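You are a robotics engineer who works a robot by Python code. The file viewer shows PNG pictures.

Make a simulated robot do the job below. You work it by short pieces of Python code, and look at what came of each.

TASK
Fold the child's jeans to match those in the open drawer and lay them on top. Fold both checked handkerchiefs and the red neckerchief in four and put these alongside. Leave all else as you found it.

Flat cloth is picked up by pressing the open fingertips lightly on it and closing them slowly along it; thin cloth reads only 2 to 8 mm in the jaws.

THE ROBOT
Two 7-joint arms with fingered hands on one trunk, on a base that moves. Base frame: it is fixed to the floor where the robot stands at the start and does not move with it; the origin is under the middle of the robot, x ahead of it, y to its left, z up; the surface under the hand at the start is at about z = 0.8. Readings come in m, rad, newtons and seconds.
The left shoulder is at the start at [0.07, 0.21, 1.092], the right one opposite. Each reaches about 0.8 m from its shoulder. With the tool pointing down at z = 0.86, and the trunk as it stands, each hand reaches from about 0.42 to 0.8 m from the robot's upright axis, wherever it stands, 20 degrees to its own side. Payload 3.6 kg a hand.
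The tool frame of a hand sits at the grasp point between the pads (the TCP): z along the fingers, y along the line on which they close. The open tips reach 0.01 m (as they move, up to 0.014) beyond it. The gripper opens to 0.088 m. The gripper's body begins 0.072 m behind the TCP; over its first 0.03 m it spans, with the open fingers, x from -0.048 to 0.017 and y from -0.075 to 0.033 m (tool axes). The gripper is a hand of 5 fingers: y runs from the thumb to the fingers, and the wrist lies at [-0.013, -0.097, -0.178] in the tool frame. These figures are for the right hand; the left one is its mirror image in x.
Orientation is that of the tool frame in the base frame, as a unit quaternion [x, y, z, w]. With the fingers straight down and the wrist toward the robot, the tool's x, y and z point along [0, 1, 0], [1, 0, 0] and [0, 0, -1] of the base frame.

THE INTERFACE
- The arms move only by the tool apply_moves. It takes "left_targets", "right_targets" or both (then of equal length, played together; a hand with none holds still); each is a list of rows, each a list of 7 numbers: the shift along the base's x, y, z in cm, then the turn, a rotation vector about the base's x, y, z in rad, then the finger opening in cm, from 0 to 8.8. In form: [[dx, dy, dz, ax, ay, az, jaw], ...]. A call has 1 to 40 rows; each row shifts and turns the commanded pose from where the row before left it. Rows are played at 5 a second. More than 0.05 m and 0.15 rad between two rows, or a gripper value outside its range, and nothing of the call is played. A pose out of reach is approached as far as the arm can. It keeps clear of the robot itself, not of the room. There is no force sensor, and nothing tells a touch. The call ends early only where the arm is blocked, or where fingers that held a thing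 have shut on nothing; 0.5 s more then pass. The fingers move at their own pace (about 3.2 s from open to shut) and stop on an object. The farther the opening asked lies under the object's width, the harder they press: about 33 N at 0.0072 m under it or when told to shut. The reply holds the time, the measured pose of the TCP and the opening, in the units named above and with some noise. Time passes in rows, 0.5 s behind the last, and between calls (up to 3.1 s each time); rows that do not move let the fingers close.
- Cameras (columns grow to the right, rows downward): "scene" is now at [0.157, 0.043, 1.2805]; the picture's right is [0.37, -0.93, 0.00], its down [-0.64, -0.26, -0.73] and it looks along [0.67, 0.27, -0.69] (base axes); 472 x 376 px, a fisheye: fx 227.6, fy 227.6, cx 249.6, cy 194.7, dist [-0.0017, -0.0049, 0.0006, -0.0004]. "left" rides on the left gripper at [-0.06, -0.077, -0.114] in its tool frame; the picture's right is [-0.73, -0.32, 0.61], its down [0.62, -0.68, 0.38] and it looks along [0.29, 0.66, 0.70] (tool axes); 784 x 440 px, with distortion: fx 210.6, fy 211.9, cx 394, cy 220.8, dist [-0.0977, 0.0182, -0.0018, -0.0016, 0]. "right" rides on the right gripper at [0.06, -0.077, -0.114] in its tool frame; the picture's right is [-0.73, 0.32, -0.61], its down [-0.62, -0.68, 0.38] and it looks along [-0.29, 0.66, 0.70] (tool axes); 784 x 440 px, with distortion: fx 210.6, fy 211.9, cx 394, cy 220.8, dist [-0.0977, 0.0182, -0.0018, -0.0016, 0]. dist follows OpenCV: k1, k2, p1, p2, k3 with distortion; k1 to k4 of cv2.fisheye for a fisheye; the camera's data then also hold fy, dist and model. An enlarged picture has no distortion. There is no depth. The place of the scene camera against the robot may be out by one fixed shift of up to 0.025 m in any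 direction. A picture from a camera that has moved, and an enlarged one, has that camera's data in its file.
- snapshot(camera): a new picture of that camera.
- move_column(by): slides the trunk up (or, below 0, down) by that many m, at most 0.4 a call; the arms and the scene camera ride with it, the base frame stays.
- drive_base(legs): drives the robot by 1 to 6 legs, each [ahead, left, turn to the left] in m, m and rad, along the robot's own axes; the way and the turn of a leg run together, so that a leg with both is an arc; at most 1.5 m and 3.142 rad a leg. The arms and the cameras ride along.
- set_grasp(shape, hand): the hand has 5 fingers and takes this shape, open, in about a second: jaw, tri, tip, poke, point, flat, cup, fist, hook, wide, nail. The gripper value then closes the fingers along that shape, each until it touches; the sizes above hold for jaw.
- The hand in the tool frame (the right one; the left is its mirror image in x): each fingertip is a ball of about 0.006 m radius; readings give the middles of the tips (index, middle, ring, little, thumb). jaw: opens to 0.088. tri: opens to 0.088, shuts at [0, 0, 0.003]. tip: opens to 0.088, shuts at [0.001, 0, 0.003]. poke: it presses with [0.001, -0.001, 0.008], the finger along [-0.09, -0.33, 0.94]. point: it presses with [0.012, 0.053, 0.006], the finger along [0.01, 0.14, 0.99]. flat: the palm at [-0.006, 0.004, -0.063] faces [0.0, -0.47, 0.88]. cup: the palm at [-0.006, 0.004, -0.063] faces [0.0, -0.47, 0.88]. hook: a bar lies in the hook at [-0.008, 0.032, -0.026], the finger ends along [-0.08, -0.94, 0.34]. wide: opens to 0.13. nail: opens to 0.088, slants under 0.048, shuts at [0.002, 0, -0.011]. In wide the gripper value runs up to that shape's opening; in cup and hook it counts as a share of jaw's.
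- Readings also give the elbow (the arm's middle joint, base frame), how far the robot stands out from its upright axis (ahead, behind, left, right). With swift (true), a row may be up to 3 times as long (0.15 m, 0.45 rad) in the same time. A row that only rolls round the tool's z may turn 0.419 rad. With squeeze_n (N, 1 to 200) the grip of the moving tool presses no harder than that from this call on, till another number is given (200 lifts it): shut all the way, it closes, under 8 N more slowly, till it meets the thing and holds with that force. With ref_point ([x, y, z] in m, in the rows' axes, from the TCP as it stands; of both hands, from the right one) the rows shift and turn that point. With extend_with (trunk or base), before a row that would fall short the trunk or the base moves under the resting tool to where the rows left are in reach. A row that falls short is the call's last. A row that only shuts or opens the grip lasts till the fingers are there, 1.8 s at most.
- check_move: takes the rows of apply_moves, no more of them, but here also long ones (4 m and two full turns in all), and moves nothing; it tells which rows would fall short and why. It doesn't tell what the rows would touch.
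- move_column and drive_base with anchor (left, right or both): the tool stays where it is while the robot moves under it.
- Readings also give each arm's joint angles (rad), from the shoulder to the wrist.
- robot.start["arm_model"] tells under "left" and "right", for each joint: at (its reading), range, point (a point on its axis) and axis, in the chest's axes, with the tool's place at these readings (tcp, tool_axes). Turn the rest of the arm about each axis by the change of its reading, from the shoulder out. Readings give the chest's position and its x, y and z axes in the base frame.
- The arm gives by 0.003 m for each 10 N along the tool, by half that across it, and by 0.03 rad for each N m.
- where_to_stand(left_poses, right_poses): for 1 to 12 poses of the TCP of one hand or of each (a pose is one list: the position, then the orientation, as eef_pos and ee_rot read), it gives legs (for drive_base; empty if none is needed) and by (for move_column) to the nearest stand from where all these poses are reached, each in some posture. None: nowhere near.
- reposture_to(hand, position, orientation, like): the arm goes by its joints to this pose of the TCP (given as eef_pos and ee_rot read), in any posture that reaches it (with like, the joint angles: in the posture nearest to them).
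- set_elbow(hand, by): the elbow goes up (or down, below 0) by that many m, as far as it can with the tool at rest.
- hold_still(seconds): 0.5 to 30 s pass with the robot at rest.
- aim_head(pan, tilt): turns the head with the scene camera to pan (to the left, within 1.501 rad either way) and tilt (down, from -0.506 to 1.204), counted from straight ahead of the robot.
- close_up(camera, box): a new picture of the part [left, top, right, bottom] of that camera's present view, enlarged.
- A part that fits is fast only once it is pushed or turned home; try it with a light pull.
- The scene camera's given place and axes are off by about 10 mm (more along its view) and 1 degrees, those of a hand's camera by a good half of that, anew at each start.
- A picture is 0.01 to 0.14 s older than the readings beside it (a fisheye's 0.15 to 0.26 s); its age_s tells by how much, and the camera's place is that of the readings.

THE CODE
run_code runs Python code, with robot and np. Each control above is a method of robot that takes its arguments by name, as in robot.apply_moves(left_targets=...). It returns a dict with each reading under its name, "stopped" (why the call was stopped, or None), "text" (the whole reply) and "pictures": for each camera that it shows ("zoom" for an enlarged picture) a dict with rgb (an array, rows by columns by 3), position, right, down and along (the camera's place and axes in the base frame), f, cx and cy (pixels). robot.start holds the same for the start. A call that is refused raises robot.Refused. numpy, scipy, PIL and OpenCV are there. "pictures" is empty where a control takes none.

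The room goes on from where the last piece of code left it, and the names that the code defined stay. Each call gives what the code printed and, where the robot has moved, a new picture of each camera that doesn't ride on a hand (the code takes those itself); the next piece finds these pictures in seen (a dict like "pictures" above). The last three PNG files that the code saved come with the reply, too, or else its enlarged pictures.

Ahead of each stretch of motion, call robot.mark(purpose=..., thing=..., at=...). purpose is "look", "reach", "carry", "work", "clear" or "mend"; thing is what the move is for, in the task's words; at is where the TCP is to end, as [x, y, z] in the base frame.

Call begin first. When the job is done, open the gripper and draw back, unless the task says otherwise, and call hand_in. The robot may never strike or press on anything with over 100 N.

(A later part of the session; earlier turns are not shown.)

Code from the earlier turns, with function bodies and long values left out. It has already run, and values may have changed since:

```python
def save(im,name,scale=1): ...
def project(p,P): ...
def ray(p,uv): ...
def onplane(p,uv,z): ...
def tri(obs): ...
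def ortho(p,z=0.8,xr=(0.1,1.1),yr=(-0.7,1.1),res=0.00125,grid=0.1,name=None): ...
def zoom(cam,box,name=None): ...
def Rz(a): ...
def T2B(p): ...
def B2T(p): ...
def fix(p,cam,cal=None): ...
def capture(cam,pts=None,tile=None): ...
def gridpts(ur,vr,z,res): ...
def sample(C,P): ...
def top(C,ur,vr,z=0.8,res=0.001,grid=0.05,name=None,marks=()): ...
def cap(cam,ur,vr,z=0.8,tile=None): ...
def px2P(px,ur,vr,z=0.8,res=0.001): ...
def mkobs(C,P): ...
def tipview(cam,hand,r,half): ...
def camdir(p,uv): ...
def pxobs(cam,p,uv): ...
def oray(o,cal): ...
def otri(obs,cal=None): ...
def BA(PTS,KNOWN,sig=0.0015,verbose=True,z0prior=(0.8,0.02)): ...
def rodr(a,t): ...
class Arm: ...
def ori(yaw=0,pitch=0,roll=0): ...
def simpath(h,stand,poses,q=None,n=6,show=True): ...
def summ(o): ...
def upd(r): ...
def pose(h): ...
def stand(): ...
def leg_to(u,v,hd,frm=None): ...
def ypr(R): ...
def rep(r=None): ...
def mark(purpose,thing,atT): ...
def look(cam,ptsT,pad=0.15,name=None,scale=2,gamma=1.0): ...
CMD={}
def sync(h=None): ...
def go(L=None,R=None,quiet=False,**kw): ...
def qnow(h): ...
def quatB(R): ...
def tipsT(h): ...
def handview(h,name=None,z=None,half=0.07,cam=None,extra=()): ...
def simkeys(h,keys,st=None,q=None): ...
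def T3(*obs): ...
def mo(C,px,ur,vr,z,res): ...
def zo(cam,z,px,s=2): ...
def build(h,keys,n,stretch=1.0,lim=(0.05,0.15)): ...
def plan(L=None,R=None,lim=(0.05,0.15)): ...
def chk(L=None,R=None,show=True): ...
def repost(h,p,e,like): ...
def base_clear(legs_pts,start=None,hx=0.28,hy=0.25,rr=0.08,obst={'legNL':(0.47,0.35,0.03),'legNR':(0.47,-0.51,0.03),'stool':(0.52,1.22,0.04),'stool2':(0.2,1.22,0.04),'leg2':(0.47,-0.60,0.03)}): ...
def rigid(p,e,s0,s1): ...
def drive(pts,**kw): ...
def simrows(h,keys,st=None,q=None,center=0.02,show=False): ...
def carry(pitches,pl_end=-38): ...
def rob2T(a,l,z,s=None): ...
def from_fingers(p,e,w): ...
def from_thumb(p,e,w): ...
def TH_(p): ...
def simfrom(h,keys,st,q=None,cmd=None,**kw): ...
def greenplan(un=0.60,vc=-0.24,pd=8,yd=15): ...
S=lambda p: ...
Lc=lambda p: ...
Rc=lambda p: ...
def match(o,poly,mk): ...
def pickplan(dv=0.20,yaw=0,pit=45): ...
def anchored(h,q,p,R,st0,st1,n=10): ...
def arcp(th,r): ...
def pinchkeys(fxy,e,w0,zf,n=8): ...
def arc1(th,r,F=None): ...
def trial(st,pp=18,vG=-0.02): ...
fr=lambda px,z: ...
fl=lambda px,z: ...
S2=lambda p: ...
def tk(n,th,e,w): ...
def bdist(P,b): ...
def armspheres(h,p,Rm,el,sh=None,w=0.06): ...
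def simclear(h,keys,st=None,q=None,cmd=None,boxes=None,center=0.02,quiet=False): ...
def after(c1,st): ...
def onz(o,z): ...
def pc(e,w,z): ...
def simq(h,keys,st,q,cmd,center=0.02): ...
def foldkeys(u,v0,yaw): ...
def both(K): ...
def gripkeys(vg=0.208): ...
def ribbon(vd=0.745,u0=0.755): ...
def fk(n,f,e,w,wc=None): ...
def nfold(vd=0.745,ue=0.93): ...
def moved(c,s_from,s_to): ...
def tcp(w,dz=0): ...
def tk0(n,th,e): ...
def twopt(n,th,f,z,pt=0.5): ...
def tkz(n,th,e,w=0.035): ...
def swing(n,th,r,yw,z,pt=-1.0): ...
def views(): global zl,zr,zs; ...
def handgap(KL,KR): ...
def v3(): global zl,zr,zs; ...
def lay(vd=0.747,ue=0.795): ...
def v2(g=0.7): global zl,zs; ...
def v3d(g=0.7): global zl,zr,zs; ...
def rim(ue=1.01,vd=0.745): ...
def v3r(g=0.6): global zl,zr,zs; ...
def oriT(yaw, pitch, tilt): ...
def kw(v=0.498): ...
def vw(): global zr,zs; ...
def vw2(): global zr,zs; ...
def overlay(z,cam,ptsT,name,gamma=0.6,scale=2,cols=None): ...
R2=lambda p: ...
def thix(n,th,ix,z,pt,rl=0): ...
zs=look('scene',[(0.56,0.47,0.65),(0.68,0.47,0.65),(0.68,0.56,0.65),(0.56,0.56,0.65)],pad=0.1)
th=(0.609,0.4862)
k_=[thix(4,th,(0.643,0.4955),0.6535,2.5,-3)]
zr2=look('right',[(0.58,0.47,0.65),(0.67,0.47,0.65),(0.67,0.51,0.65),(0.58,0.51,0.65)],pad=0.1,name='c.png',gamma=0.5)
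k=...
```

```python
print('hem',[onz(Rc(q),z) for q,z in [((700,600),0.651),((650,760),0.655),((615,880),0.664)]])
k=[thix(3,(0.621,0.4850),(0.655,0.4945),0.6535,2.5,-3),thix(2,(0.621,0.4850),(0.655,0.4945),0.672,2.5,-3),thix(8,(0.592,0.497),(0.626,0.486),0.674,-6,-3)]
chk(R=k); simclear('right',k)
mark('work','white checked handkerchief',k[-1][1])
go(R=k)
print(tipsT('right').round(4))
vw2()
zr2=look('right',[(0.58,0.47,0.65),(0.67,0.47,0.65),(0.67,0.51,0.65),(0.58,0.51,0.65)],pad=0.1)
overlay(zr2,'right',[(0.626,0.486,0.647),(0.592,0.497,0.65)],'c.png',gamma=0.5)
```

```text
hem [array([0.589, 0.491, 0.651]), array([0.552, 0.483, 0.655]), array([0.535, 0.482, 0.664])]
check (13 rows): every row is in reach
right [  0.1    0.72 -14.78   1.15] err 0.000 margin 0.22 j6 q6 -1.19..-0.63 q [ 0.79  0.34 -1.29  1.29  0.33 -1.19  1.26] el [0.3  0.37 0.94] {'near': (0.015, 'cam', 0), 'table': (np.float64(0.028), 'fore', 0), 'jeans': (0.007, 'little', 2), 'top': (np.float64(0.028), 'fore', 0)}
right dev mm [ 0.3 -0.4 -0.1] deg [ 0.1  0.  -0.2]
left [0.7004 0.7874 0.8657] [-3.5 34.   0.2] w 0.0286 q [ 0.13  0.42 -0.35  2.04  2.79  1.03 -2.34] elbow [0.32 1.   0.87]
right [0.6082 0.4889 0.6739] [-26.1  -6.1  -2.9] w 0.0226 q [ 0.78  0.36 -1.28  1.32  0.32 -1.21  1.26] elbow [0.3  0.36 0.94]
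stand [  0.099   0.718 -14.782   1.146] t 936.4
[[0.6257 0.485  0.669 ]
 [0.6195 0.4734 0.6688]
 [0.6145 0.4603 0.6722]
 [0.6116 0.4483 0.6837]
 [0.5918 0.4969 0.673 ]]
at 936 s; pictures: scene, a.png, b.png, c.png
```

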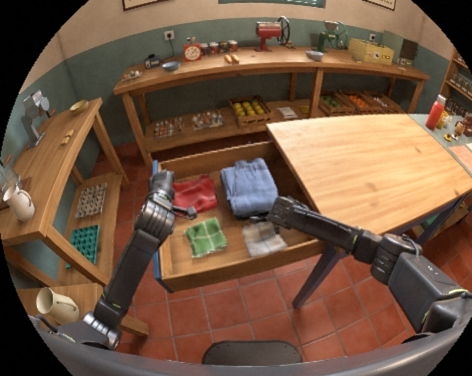

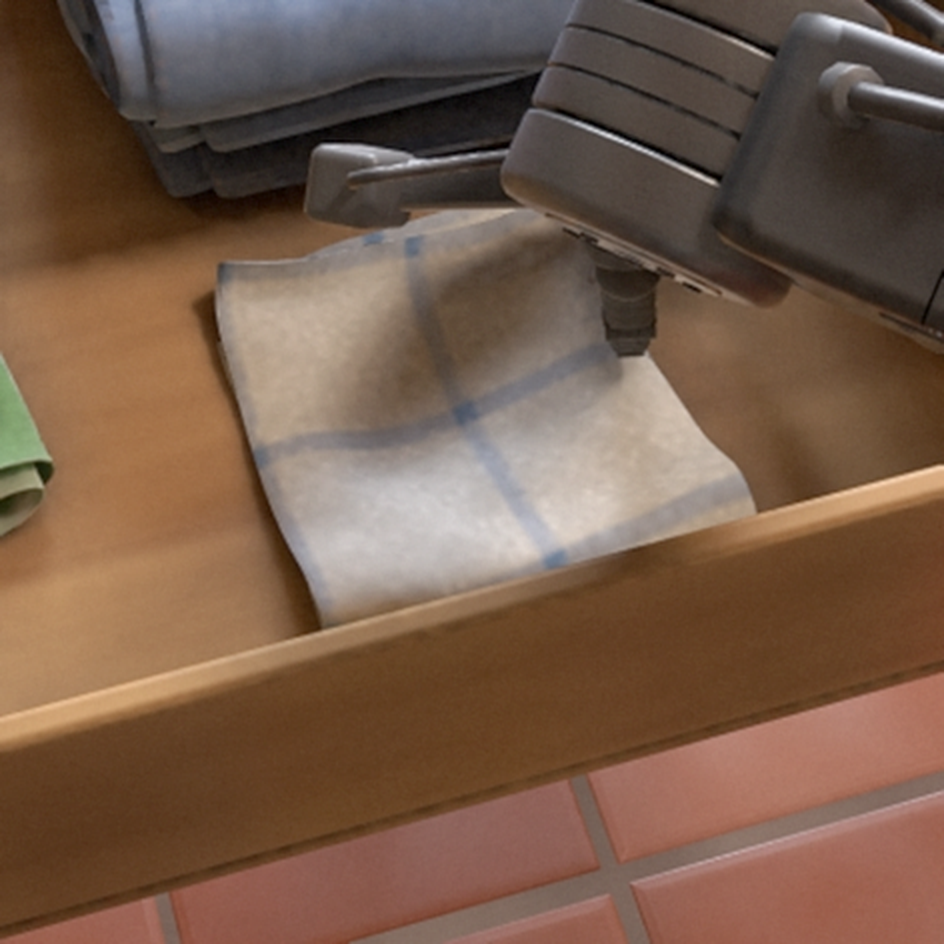

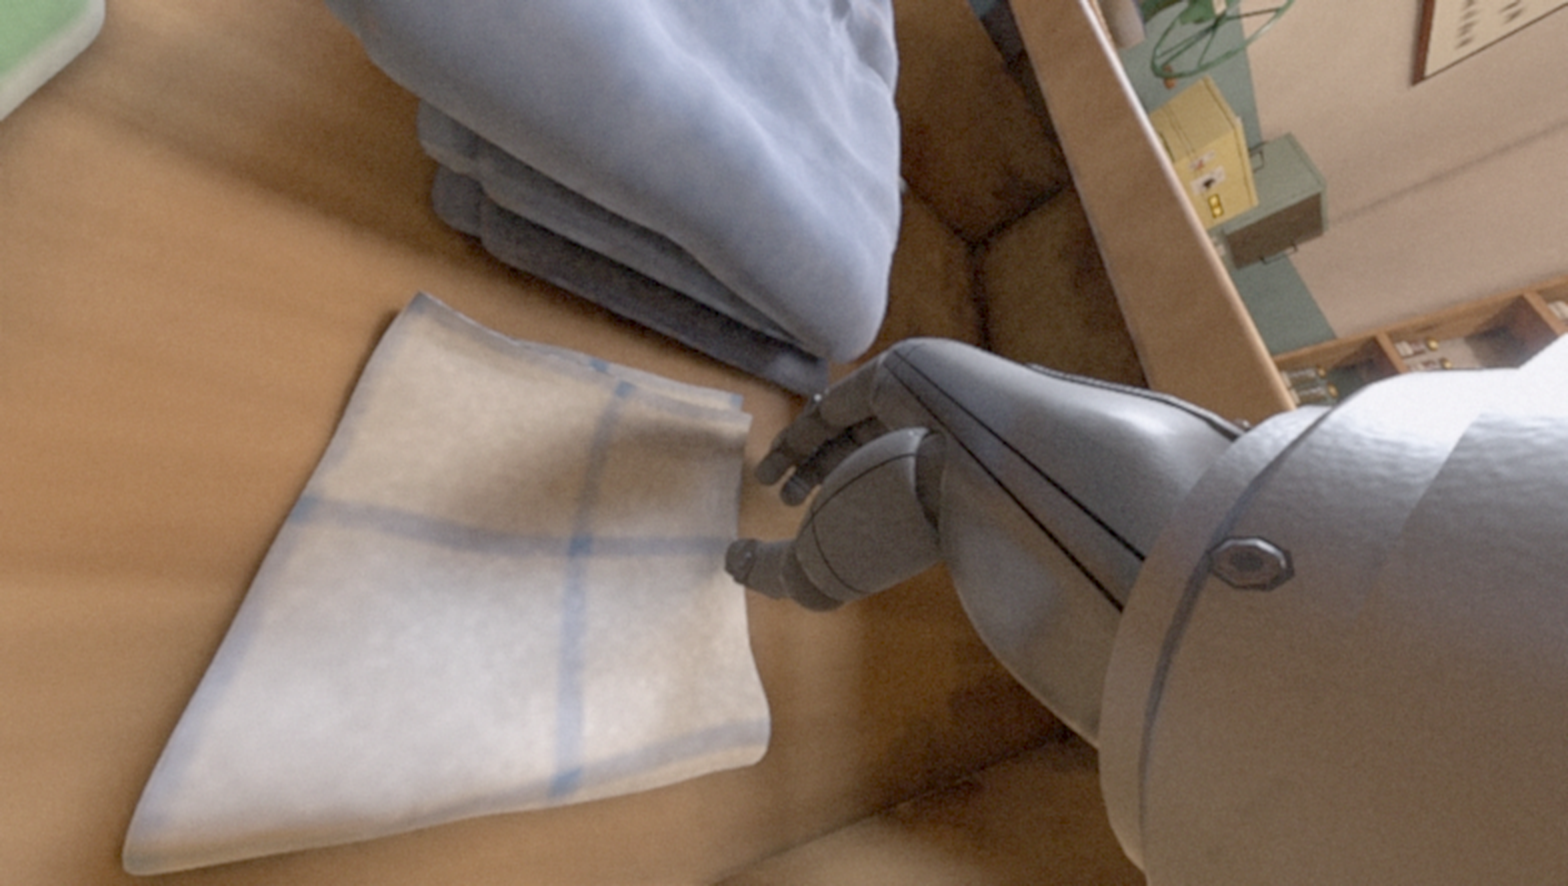

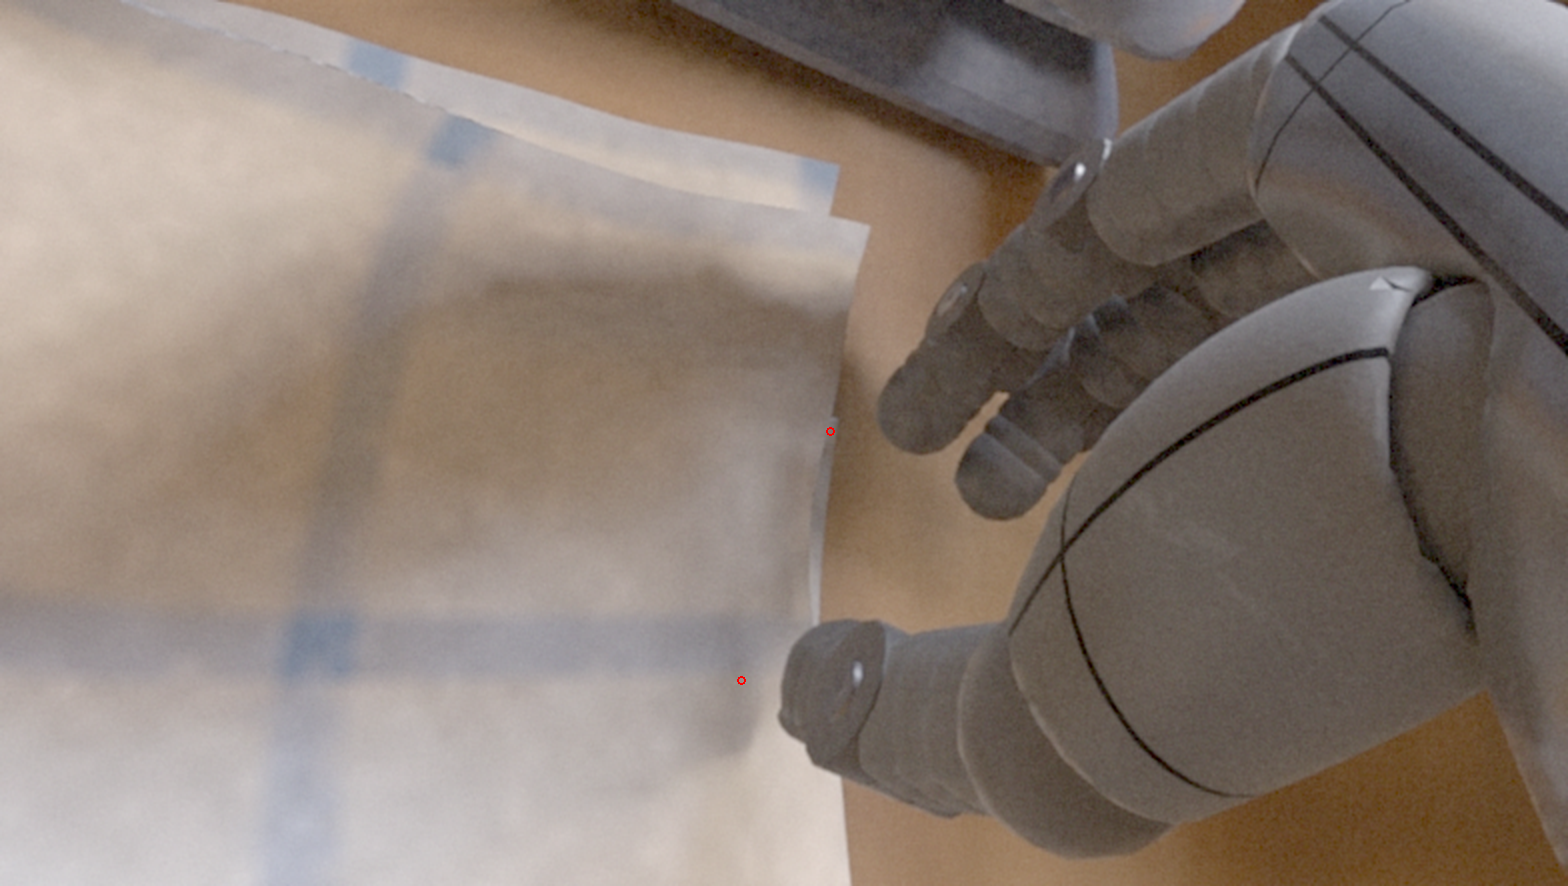

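```python
print('C',onz(R2((838,166)),0.648),'B',onz(R2((869,226)),0.649),'D',onz(R2((836,418)),0.647))
print('lower hem',[onz(R2(q),0.647) for q in [(830,480),(824,540),(820,610)]])
print('upper hem',[onz(R2(q),0.651) for q in [(828,430),(814,490),(808,550),(815,610),(845,800)]])
for nm,a,b in [('X1',(464,412),(580,546)),('X2',(555,557),(567,785)),('upper spine end',(219,263),(421,291)),('stripe@spine',(262,455),(303,508)),('stripe@far hem',(413,246),(623,389))]:
    print(nm,T3(S(a),Rc(b)))
print('fold right',onz(Rc((760,765)),0.657),'left',onz(Rc((127,872)),0.657))
```

```text
C [0.666 0.49  0.648] B [0.658 0.484 0.649] D [0.628 0.486 0.647]
lower hem [array([0.619, 0.486, 0.647]), array([0.611, 0.486, 0.647]), array([0.602, 0.485, 0.647])]
upper hem [array([0.625, 0.489, 0.651]), array([0.617, 0.49 , 0.651]), array([0.609, 0.49 , 0.651]), array([0.601, 0.489, 0.651]), array([0.579, 0.482, 0.651])]
X1 (array([0.59 , 0.547, 0.66 ]), array([0.6, 0.6]))
X2 (array([0.536, 0.539, 0.67 ]), array([0.3, 0.3]))
upper spine end (array([0.657, 0.602, 0.658]), array([1.8, 1.8]))
stripe@spine (array([0.594, 0.605, 0.655]), array([1.7, 1.7]))
stripe@far hem (array([0.63 , 0.55 , 0.689]), array([0.9, 0.9]))
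fold right [0.526 0.475 0.657] left [0.532 0.601 0.657]
at 936 s; pictures: none, as the robot has not moved
```

```python
ix=(0.617,0.4855)
k=[thix(3,(0.586,0.497),ix,0.6545,-4.5,-3),(1,None,None,None),thix(4,(0.572,0.5005),ix,0.6545,-3.3,-3)]
chk(R=k); simclear('right',k)
mark('work','white checked handkerchief',k[-1][1])
go(R=k)
print(tipsT('right').round(4))
vw2()
zr2=look('right',[(0.56,0.47,0.65),(0.67,0.47,0.65),(0.67,0.51,0.65),(0.56,0.51,0.65)],pad=0.1,name='c.png',gamma=0.5)
```

```text
check (8 rows): every row is in reach
right [  0.1    0.72 -14.78   1.15] err 0.000 margin 0.22 j6 q6 -1.19..-1.14 q [ 0.76  0.37 -1.35  1.32  0.25 -1.14  1.33] el [0.29 0.36 0.93] {'near': (0.016, 'cuff', 7), 'table': (0.044, 'little', 5), 'jeans': (0.051, 'palm', 0), 'top': (0.044, 'little', 5)}
right dev mm [ 1.  -0.5  2.8] deg [-0.2 -0.3 -0.3]
left [0.7    0.7876 0.8659] [-3.4 34.   0. ] w 0.0286 q [ 0.14  0.42 -0.35  2.04  2.79  1.03 -2.34] elbow [0.32 1.   0.87]
right [0.5944 0.4902 0.6573] [-24.7  -2.9  -3.1] w 0.0348 q [ 0.74  0.38 -1.34  1.35  0.23 -1.17  1.33] elbow [0.29 0.36 0.93]
stand [  0.099   0.718 -14.782   1.146] t 938.4
[[0.6181 0.4846 0.6532]
 [0.6108 0.4725 0.653 ]
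 [0.6064 0.4595 0.6562]
 [0.6038 0.4469 0.668 ]
 [0.5724 0.5004 0.656 ]]
at 938 s; pictures: scene, a.png, b.png, c.png
```

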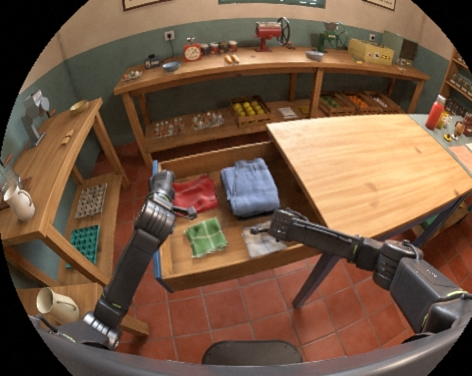

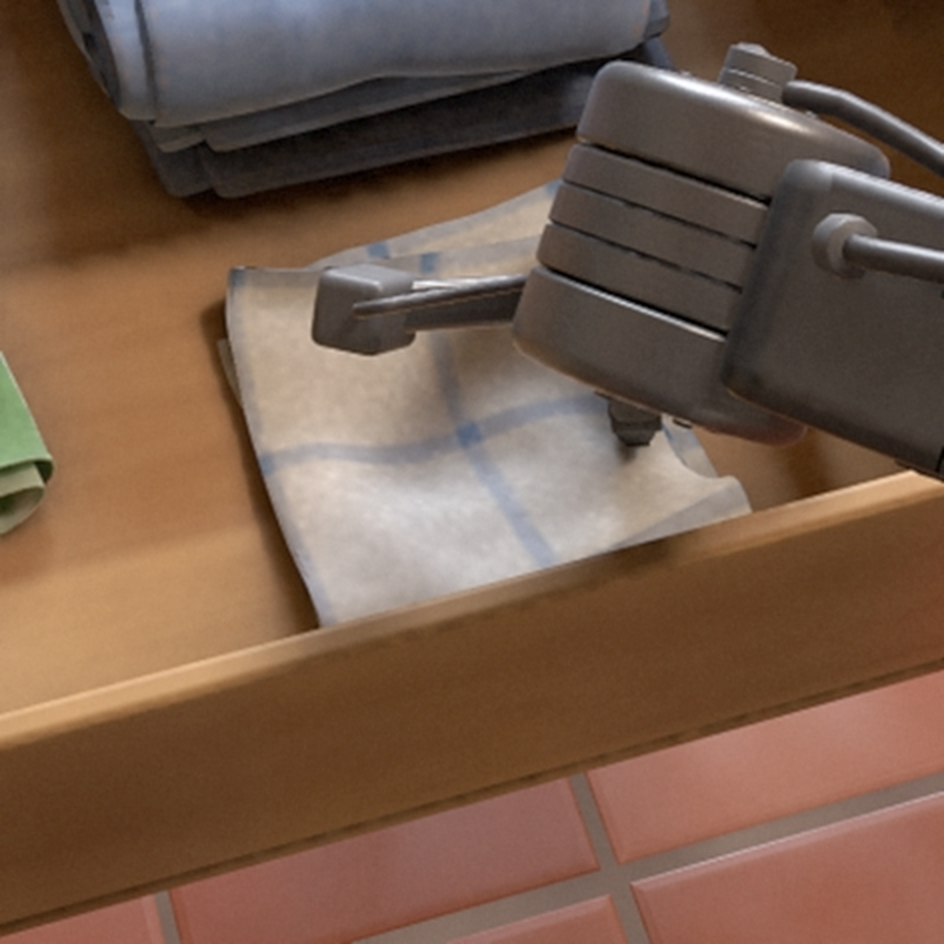

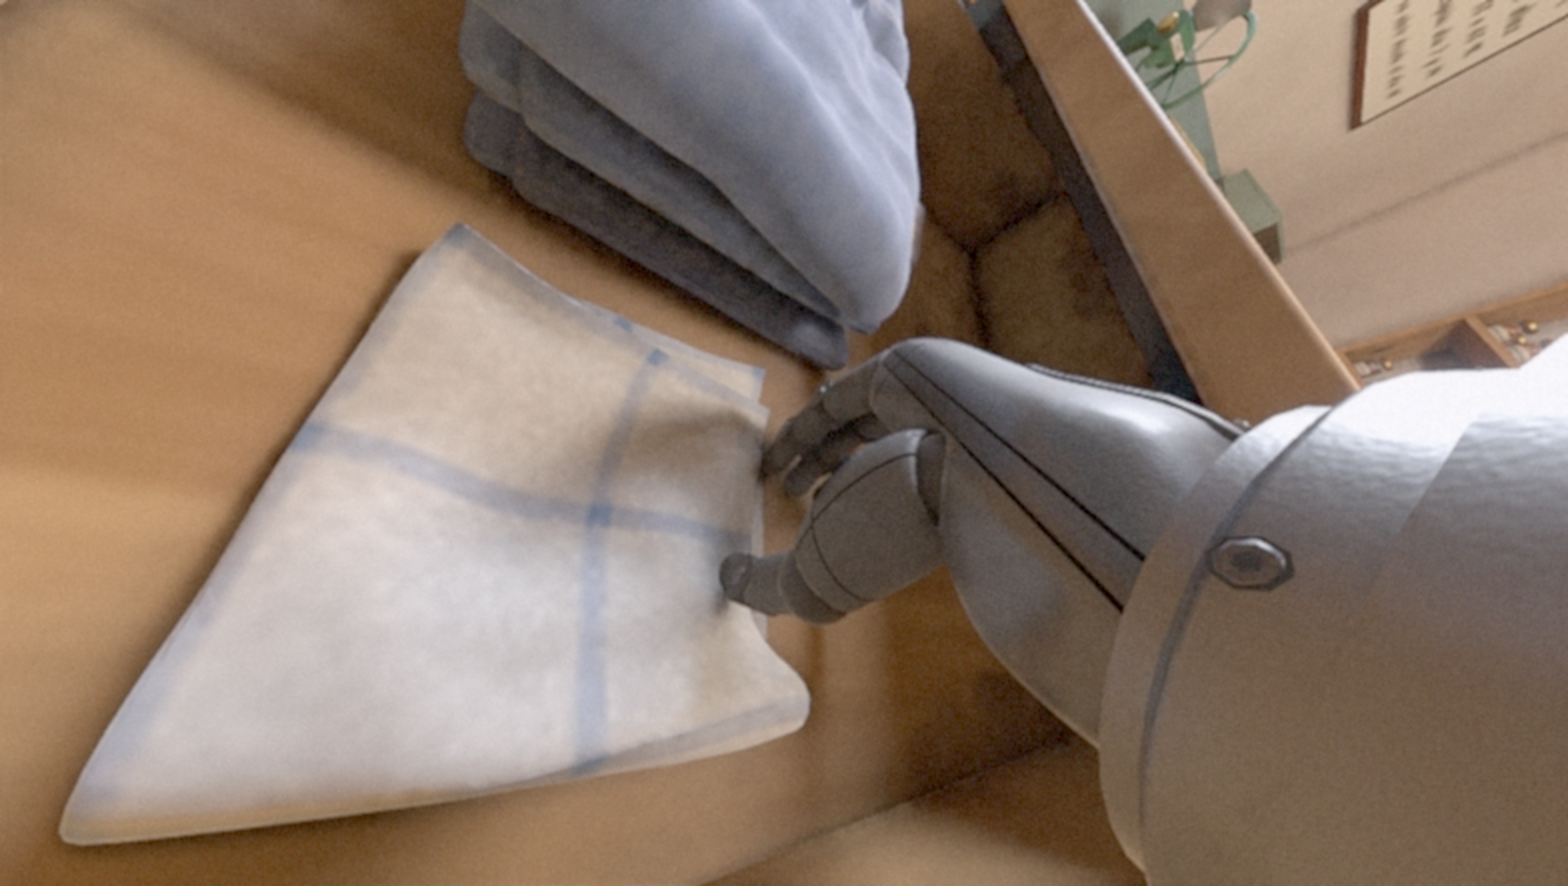

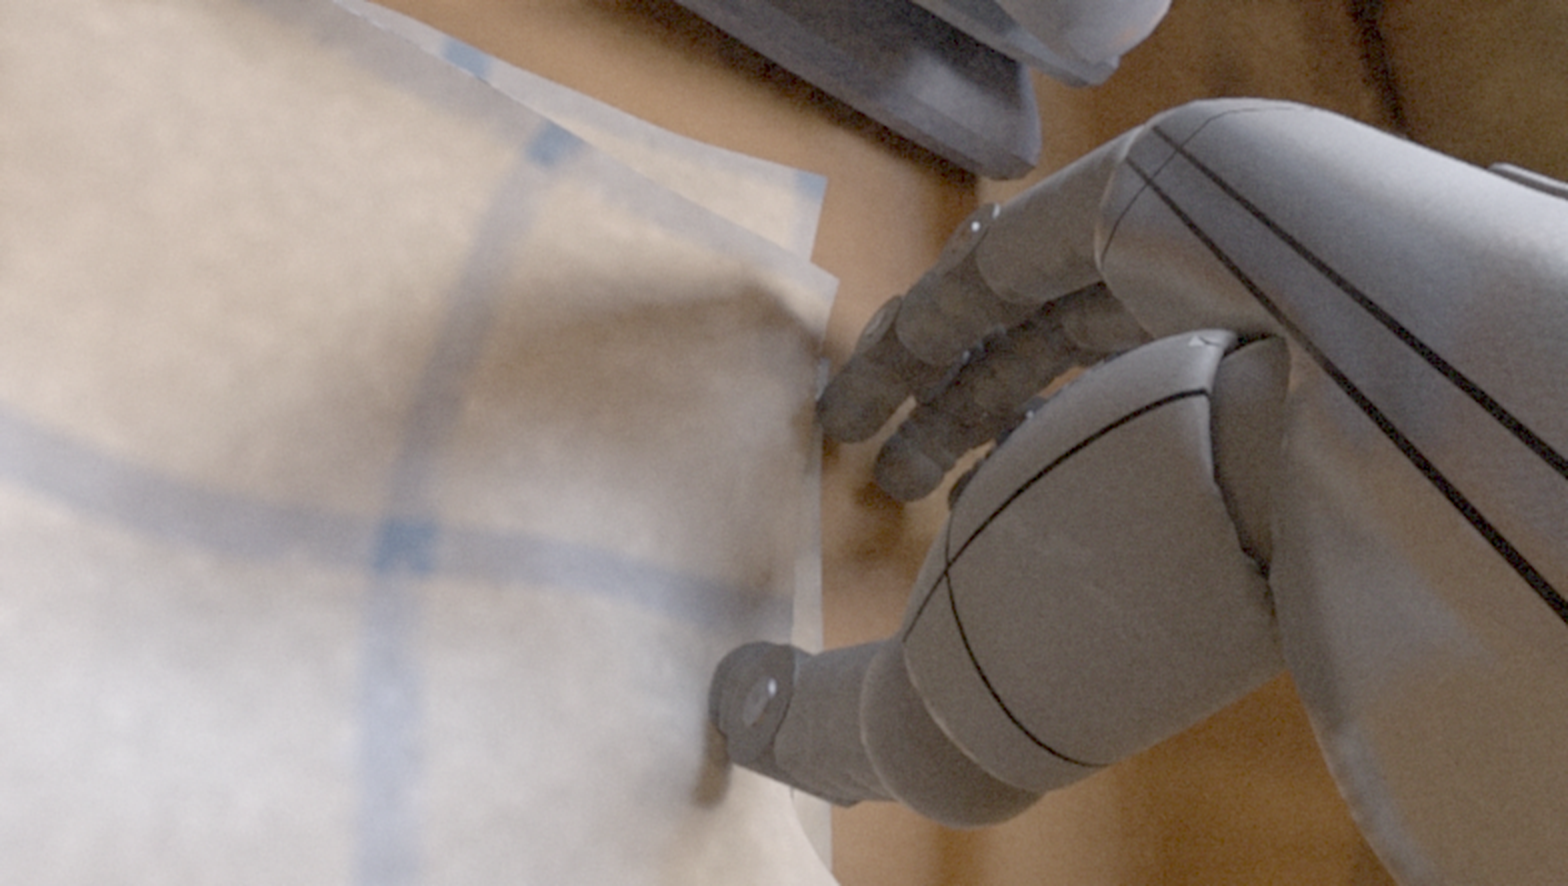

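```python
print('C',onz(R2((826,178)),0.648),'B',onz(R2((838,280)),0.649),'D',onz(R2((829,360)),0.647))
print('lower hem',[onz(R2(q),0.647) for q in [(822,480),(823,600),(832,850)]])
print('upper hem',[onz(R2(q),0.651) for q in [(805,480),(793,600),(795,810)]])
print('C stripe',onz(R2((466,55)),0.648),'B stripe',onz(R2((556,145)),0.652))
print('upper spine end',T3(S((231,267)),Rc((460,223))),'lower spine end',onz(S((218,340)),0.65))
print('fold right',onz(Rc((803,728)),0.662),'left',onz(Rc((62,840)),0.657))
```

```text
C [0.662 0.49  0.648] B [0.642 0.486 0.649] D [0.627 0.486 0.647]
lower hem [array([0.606, 0.486, 0.647]), array([0.587, 0.484, 0.647]), array([0.554, 0.481, 0.647])]
upper hem [array([0.604, 0.492, 0.651]), array([0.586, 0.493, 0.651]), array([0.558, 0.49 , 0.651])]
C stripe [0.653 0.552 0.648] B stripe [0.642 0.538 0.652]
upper spine end (array([0.656, 0.6  , 0.656]), array([1.4, 1.4])) lower spine end [0.638 0.608 0.65 ]
fold right [0.529 0.477 0.662] left [0.528 0.602 0.657]
at 938 s; pictures: none, as the robot has not moved
```

```python
p=CMD['right'][0]
k=[(2,(p[0],p[1],0.673),None,None),thix(7,(0.603,0.4855),(0.656,0.497),0.668,2.0,-3)]
chk(R=k); simclear('right',k)
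mark('reach','white checked handkerchief',k[-1][1])
go(R=k)
print(tipsT('right').round(4))
vw2()
zr2=look('right',[(0.57,0.47,0.65),(0.67,0.47,0.65),(0.67,0.51,0.65),(0.57,0.51,0.65)],pad=0.1)
overlay(zr2,'right',[(0.603,0.4845,0.647),(0.656,0.496,0.648)],'c.png',gamma=0.5)
```

```text
check (9 rows): every row is in reach
right [  0.1    0.72 -14.78   1.15] err 0.000 margin 0.22 j6 q6 -1.20..-0.69 q [ 0.87  0.45 -1.47  1.26  0.44 -0.69  0.85] el [0.3  0.34 0.96] {'near': (0.023, 'cuff', 0), 'table': (np.float64(0.039), 'fore', 8), 'jeans': (0.006, 'little', 8), 'top': (np.float64(0.039), 'fore', 8)}
right dev mm [ 0.5 -1.   0.3] deg [-0.1 -0.1 -0.4]
left [0.7004 0.7872 0.8657] [-3.5 34.   0.2] w 0.0286 q [ 0.13  0.42 -0.35  2.04  2.79  1.03 -2.34] elbow [0.31 1.   0.87]
right [0.6303 0.4878 0.6683] [ 6.6  2.1 -3.1] w 0.0406 q [ 0.86  0.46 -1.45  1.3   0.41 -0.7   0.86] elbow [0.3  0.33 0.96]
stand [  0.099   0.718 -14.782   1.146] t 940.8
[[0.6561 0.4959 0.6642]
 [0.6577 0.4818 0.6664]
 [0.6607 0.4684 0.6697]
 [0.664  0.4555 0.6806]
 [0.604  0.4833 0.6648]]
at 941 s; pictures: scene, a.png, b.png, c.png
```

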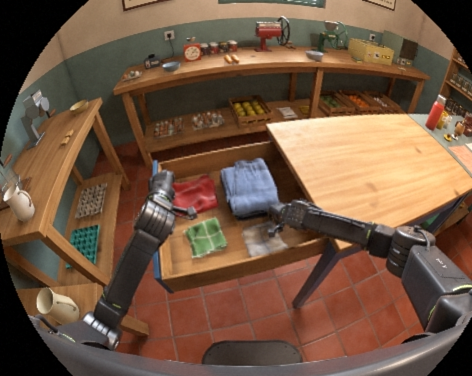

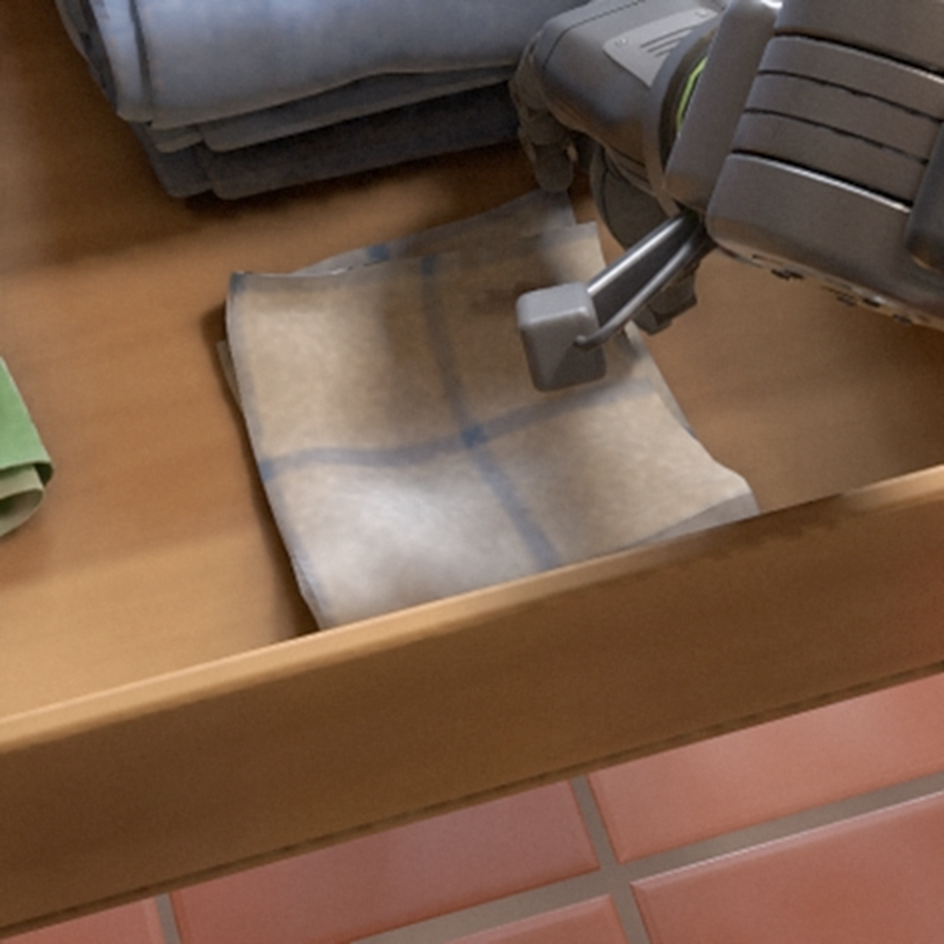

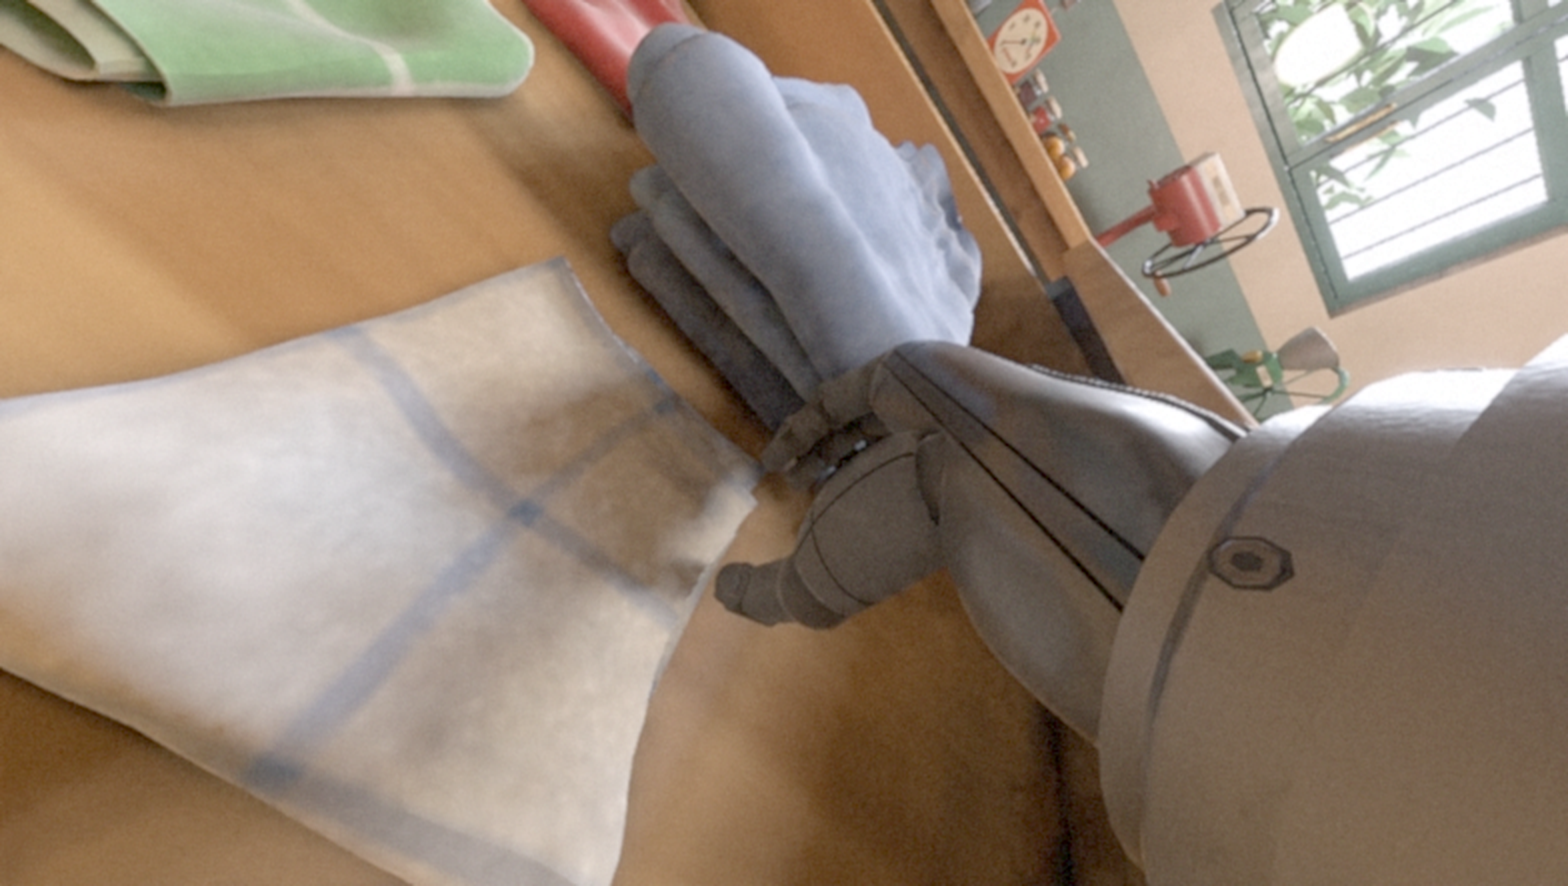

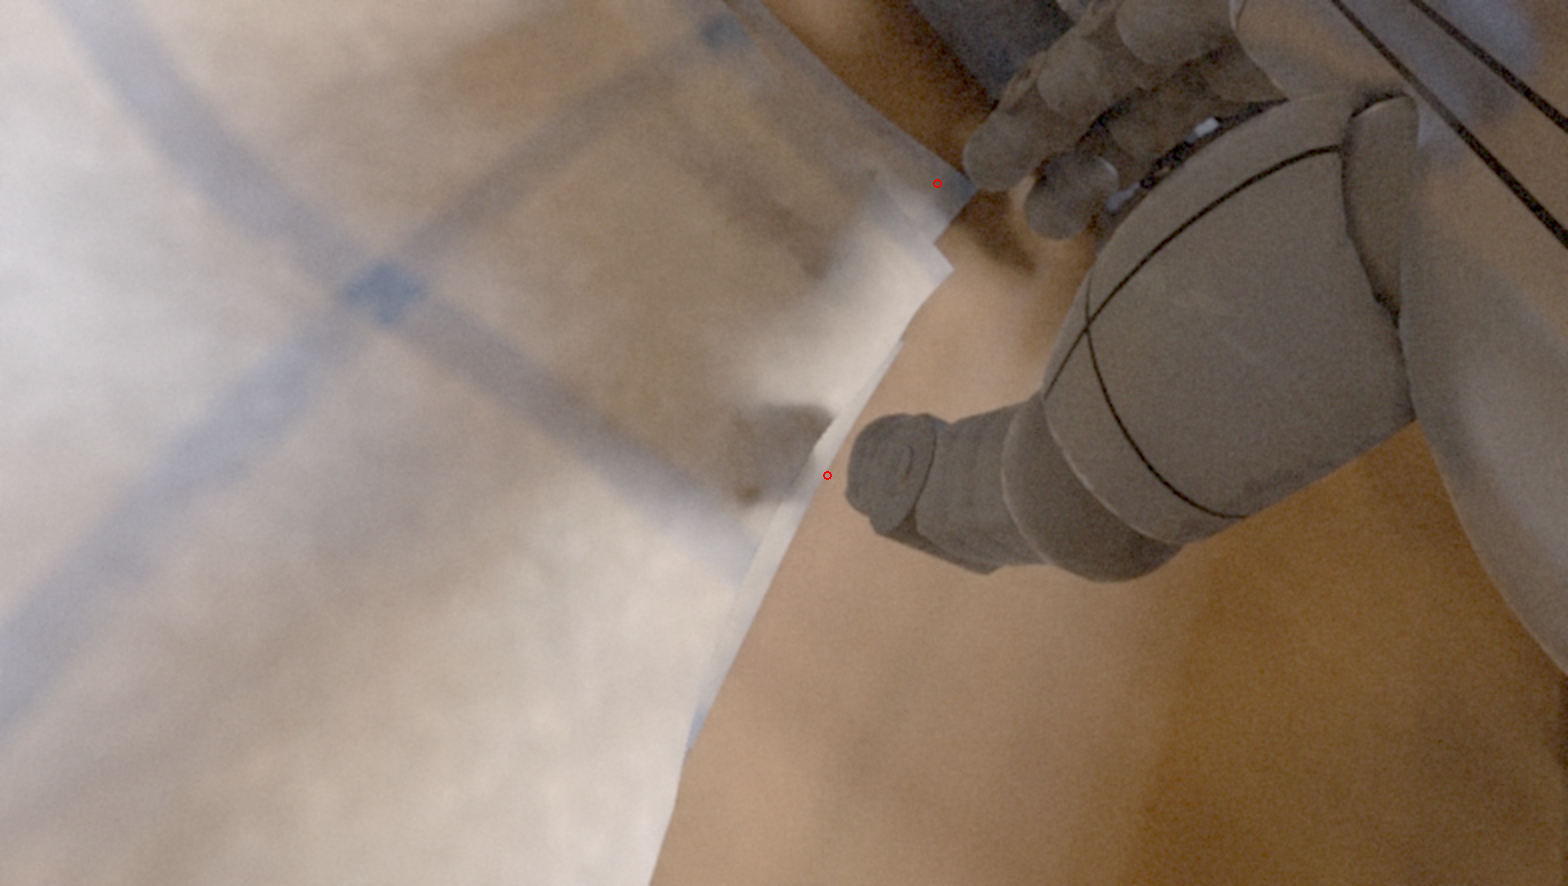

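```python
print('C',onz(R2((974,191)),0.648),'B',onz(R2((953,268)),0.649),'D',onz(R2((906,342)),0.647))
th=(0.602,0.4858)
k=[thix(3,th,(0.655,0.4975),0.6542,1.2,-3),(1,None,None,None),thix(6,th,(0.637,0.4965),0.6542,1.2,-3)]
chk(R=k); simclear('right',k)
mark('work','white checked handkerchief',k[-1][1])
go(R=k)
print(tipsT('right').round(4))
vw2()
zr2=look('right',[(0.57,0.47,0.65),(0.67,0.47,0.65),(0.67,0.51,0.65),(0.57,0.51,0.65)],pad=0.1,name='c.png',gamma=0.5)
```

```text
C [0.661 0.49  0.648] B [0.644 0.486 0.649] D [0.628 0.485 0.647]
check (10 rows): every row is in reach
right [  0.1    0.72 -14.78   1.15] err 0.000 margin 0.74 j6 q6 -0.68..-0.65 q [ 0.85  0.45 -1.47  1.25  0.45 -0.65  0.8 ] el [0.29 0.34 0.96] {'near': (0.008, 'cam', 9), 'table': (np.float64(0.029), 'fore', 9), 'jeans': (0.006, 'little', 0), 'top': (np.float64(0.029), 'fore', 9)}
right dev mm [ 1.  -0.3  1.9] deg [ 0.2  0.1 -0.2]
left [0.7003 0.7876 0.8658] [-3.5 34.   0.2] w 0.0286 q [ 0.13  0.42 -0.35  2.04  2.79  1.03 -2.34] elbow [0.32 1.   0.87]
right [0.6209 0.4883 0.6561] [ 9.   1.1 -2.8] w 0.0203 q [ 0.85  0.47 -1.47  1.28  0.45 -0.66  0.81] elbow [0.29 0.33 0.96]
stand [  0.099   0.718 -14.782   1.146] t 943.4
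[[0.6355 0.496  0.6531]
 [0.6389 0.482  0.6534]
 [0.6357 0.4677 0.6561]
 [0.6401 0.4557 0.6676]
 [0.6093 0.4865 0.6535]]
at 943 s; pictures: scene, a.png, b.png, c.png
```

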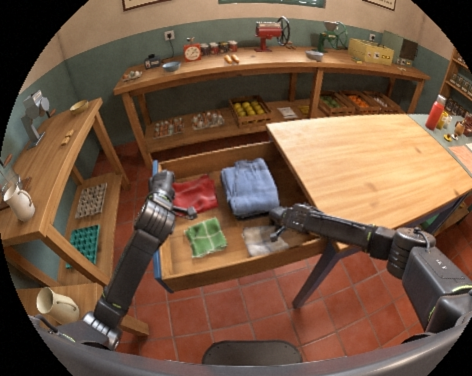

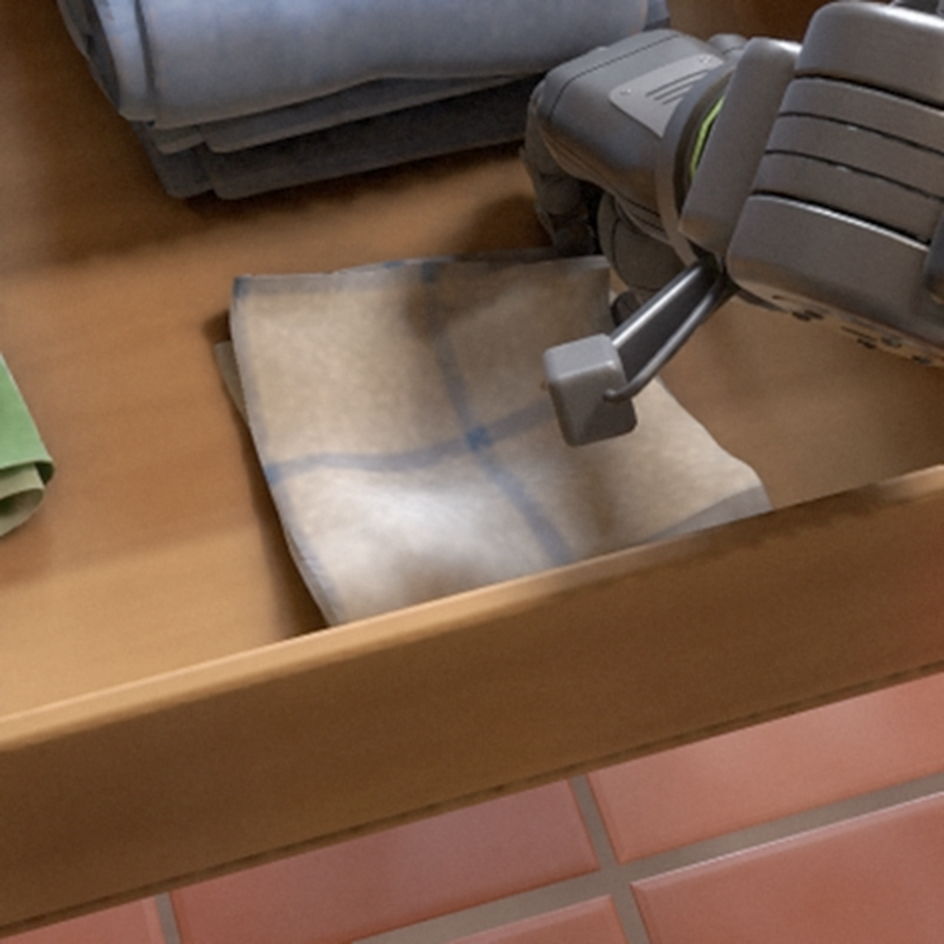

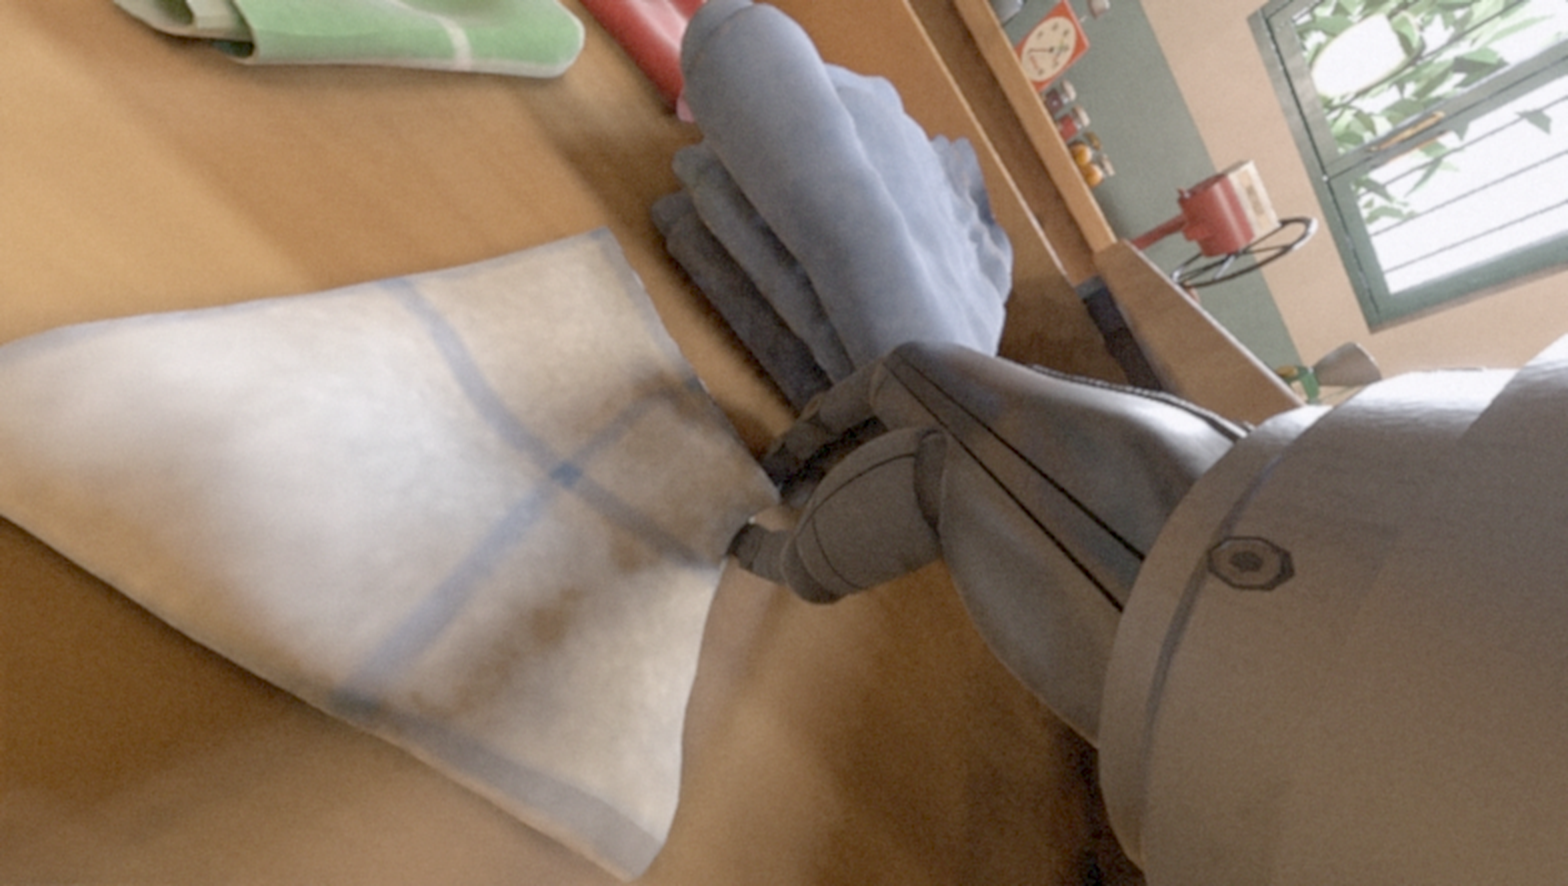

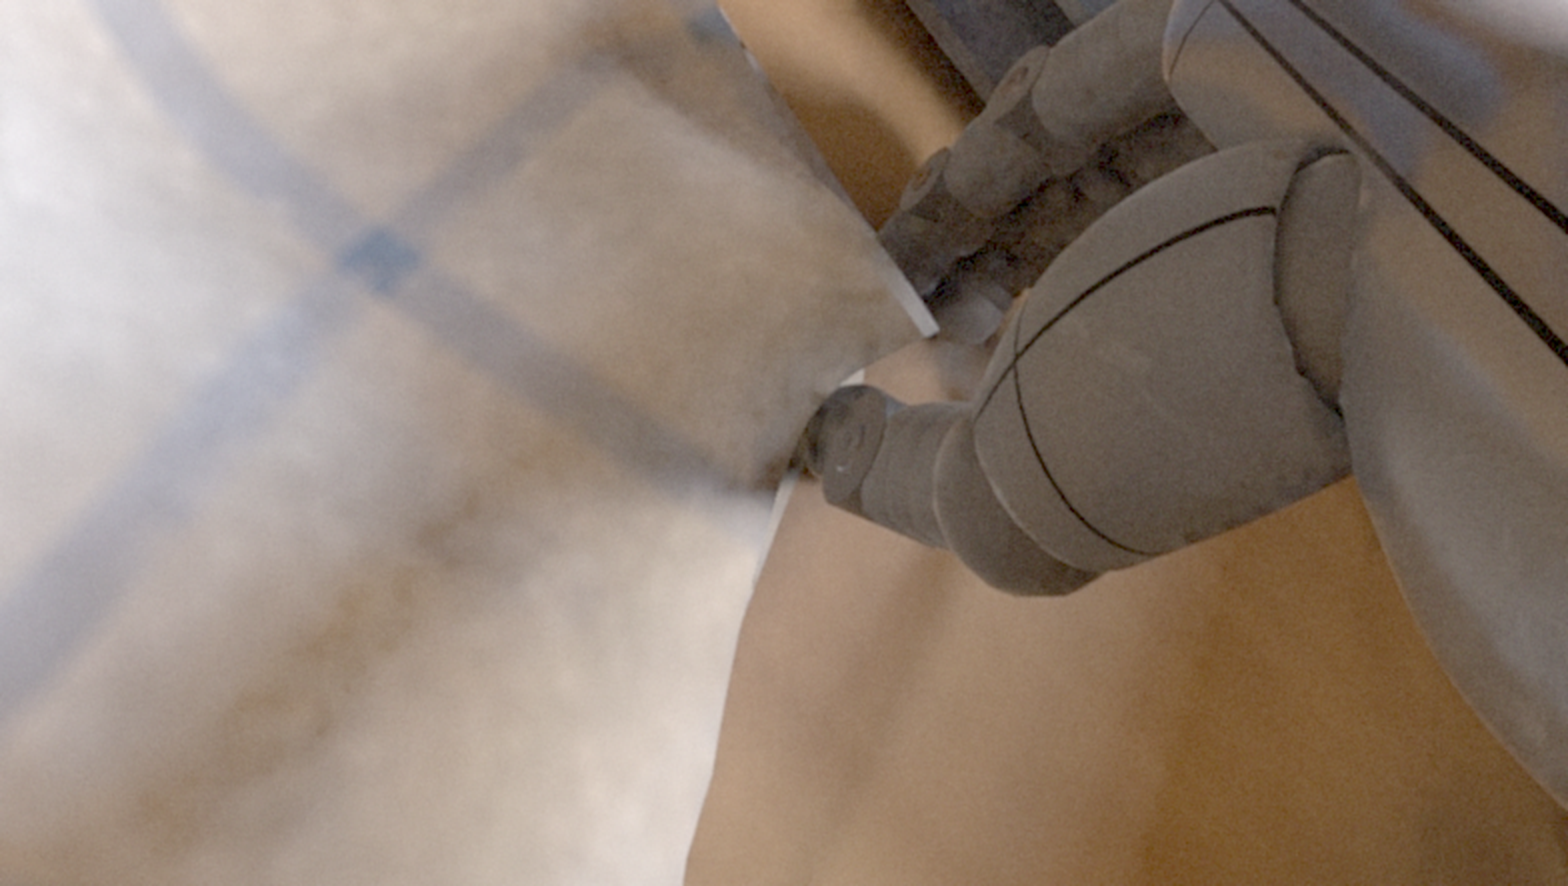

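```python
p=CMD['right'][0]
k=[(3,(p[0]+0.003,p[1],0.685),None,None),(5,(0.625,0.487,0.735),(-8,0,0),0.04)]
chk(R=k); simclear('right',k)
mark('clear','white checked handkerchief',k[-1][1])
go(R=k)
vw2()
zr2=look('right',[(0.58,0.47,0.65),(0.67,0.47,0.65),(0.67,0.52,0.65),(0.58,0.52,0.65)],pad=0.1,name='c.png',gamma=0.6)
```

```text
check (8 rows): every row is in reach
right [  0.1    0.72 -14.78   1.15] err 0.000 margin 0.39 j6 q6 -1.02..-0.67 q [ 0.9   0.51 -1.36  1.49  0.44 -1.02  1.06] el [0.3  0.32 0.98] {'near': (0.014, 'cam', 0), 'table': (np.float64(0.034), 'fore', 0), 'jeans': (0.02, 'little', 3), 'top': (np.float64(0.034), 'fore', 0)}
right dev mm [ 0.6 -0.9 -0.4] deg [ 0.1  0.2 -0. ]
left [0.7005 0.7873 0.8657] [-3.5 34.   0.2] w 0.0286 q [ 0.13  0.42 -0.35  2.04  2.79  1.03 -2.34] elbow [0.32 1.   0.87]
right [0.6256 0.4861 0.7346] [-8.  -0.2  0.1] w 0.0377 q [ 0.9   0.52 -1.36  1.52  0.44 -1.03  1.08] elbow [0.3  0.32 0.98]
stand [  0.099   0.718 -14.782   1.146] t 945.7
at 946 s; pictures: scene, a.png, b.png, c.png
```

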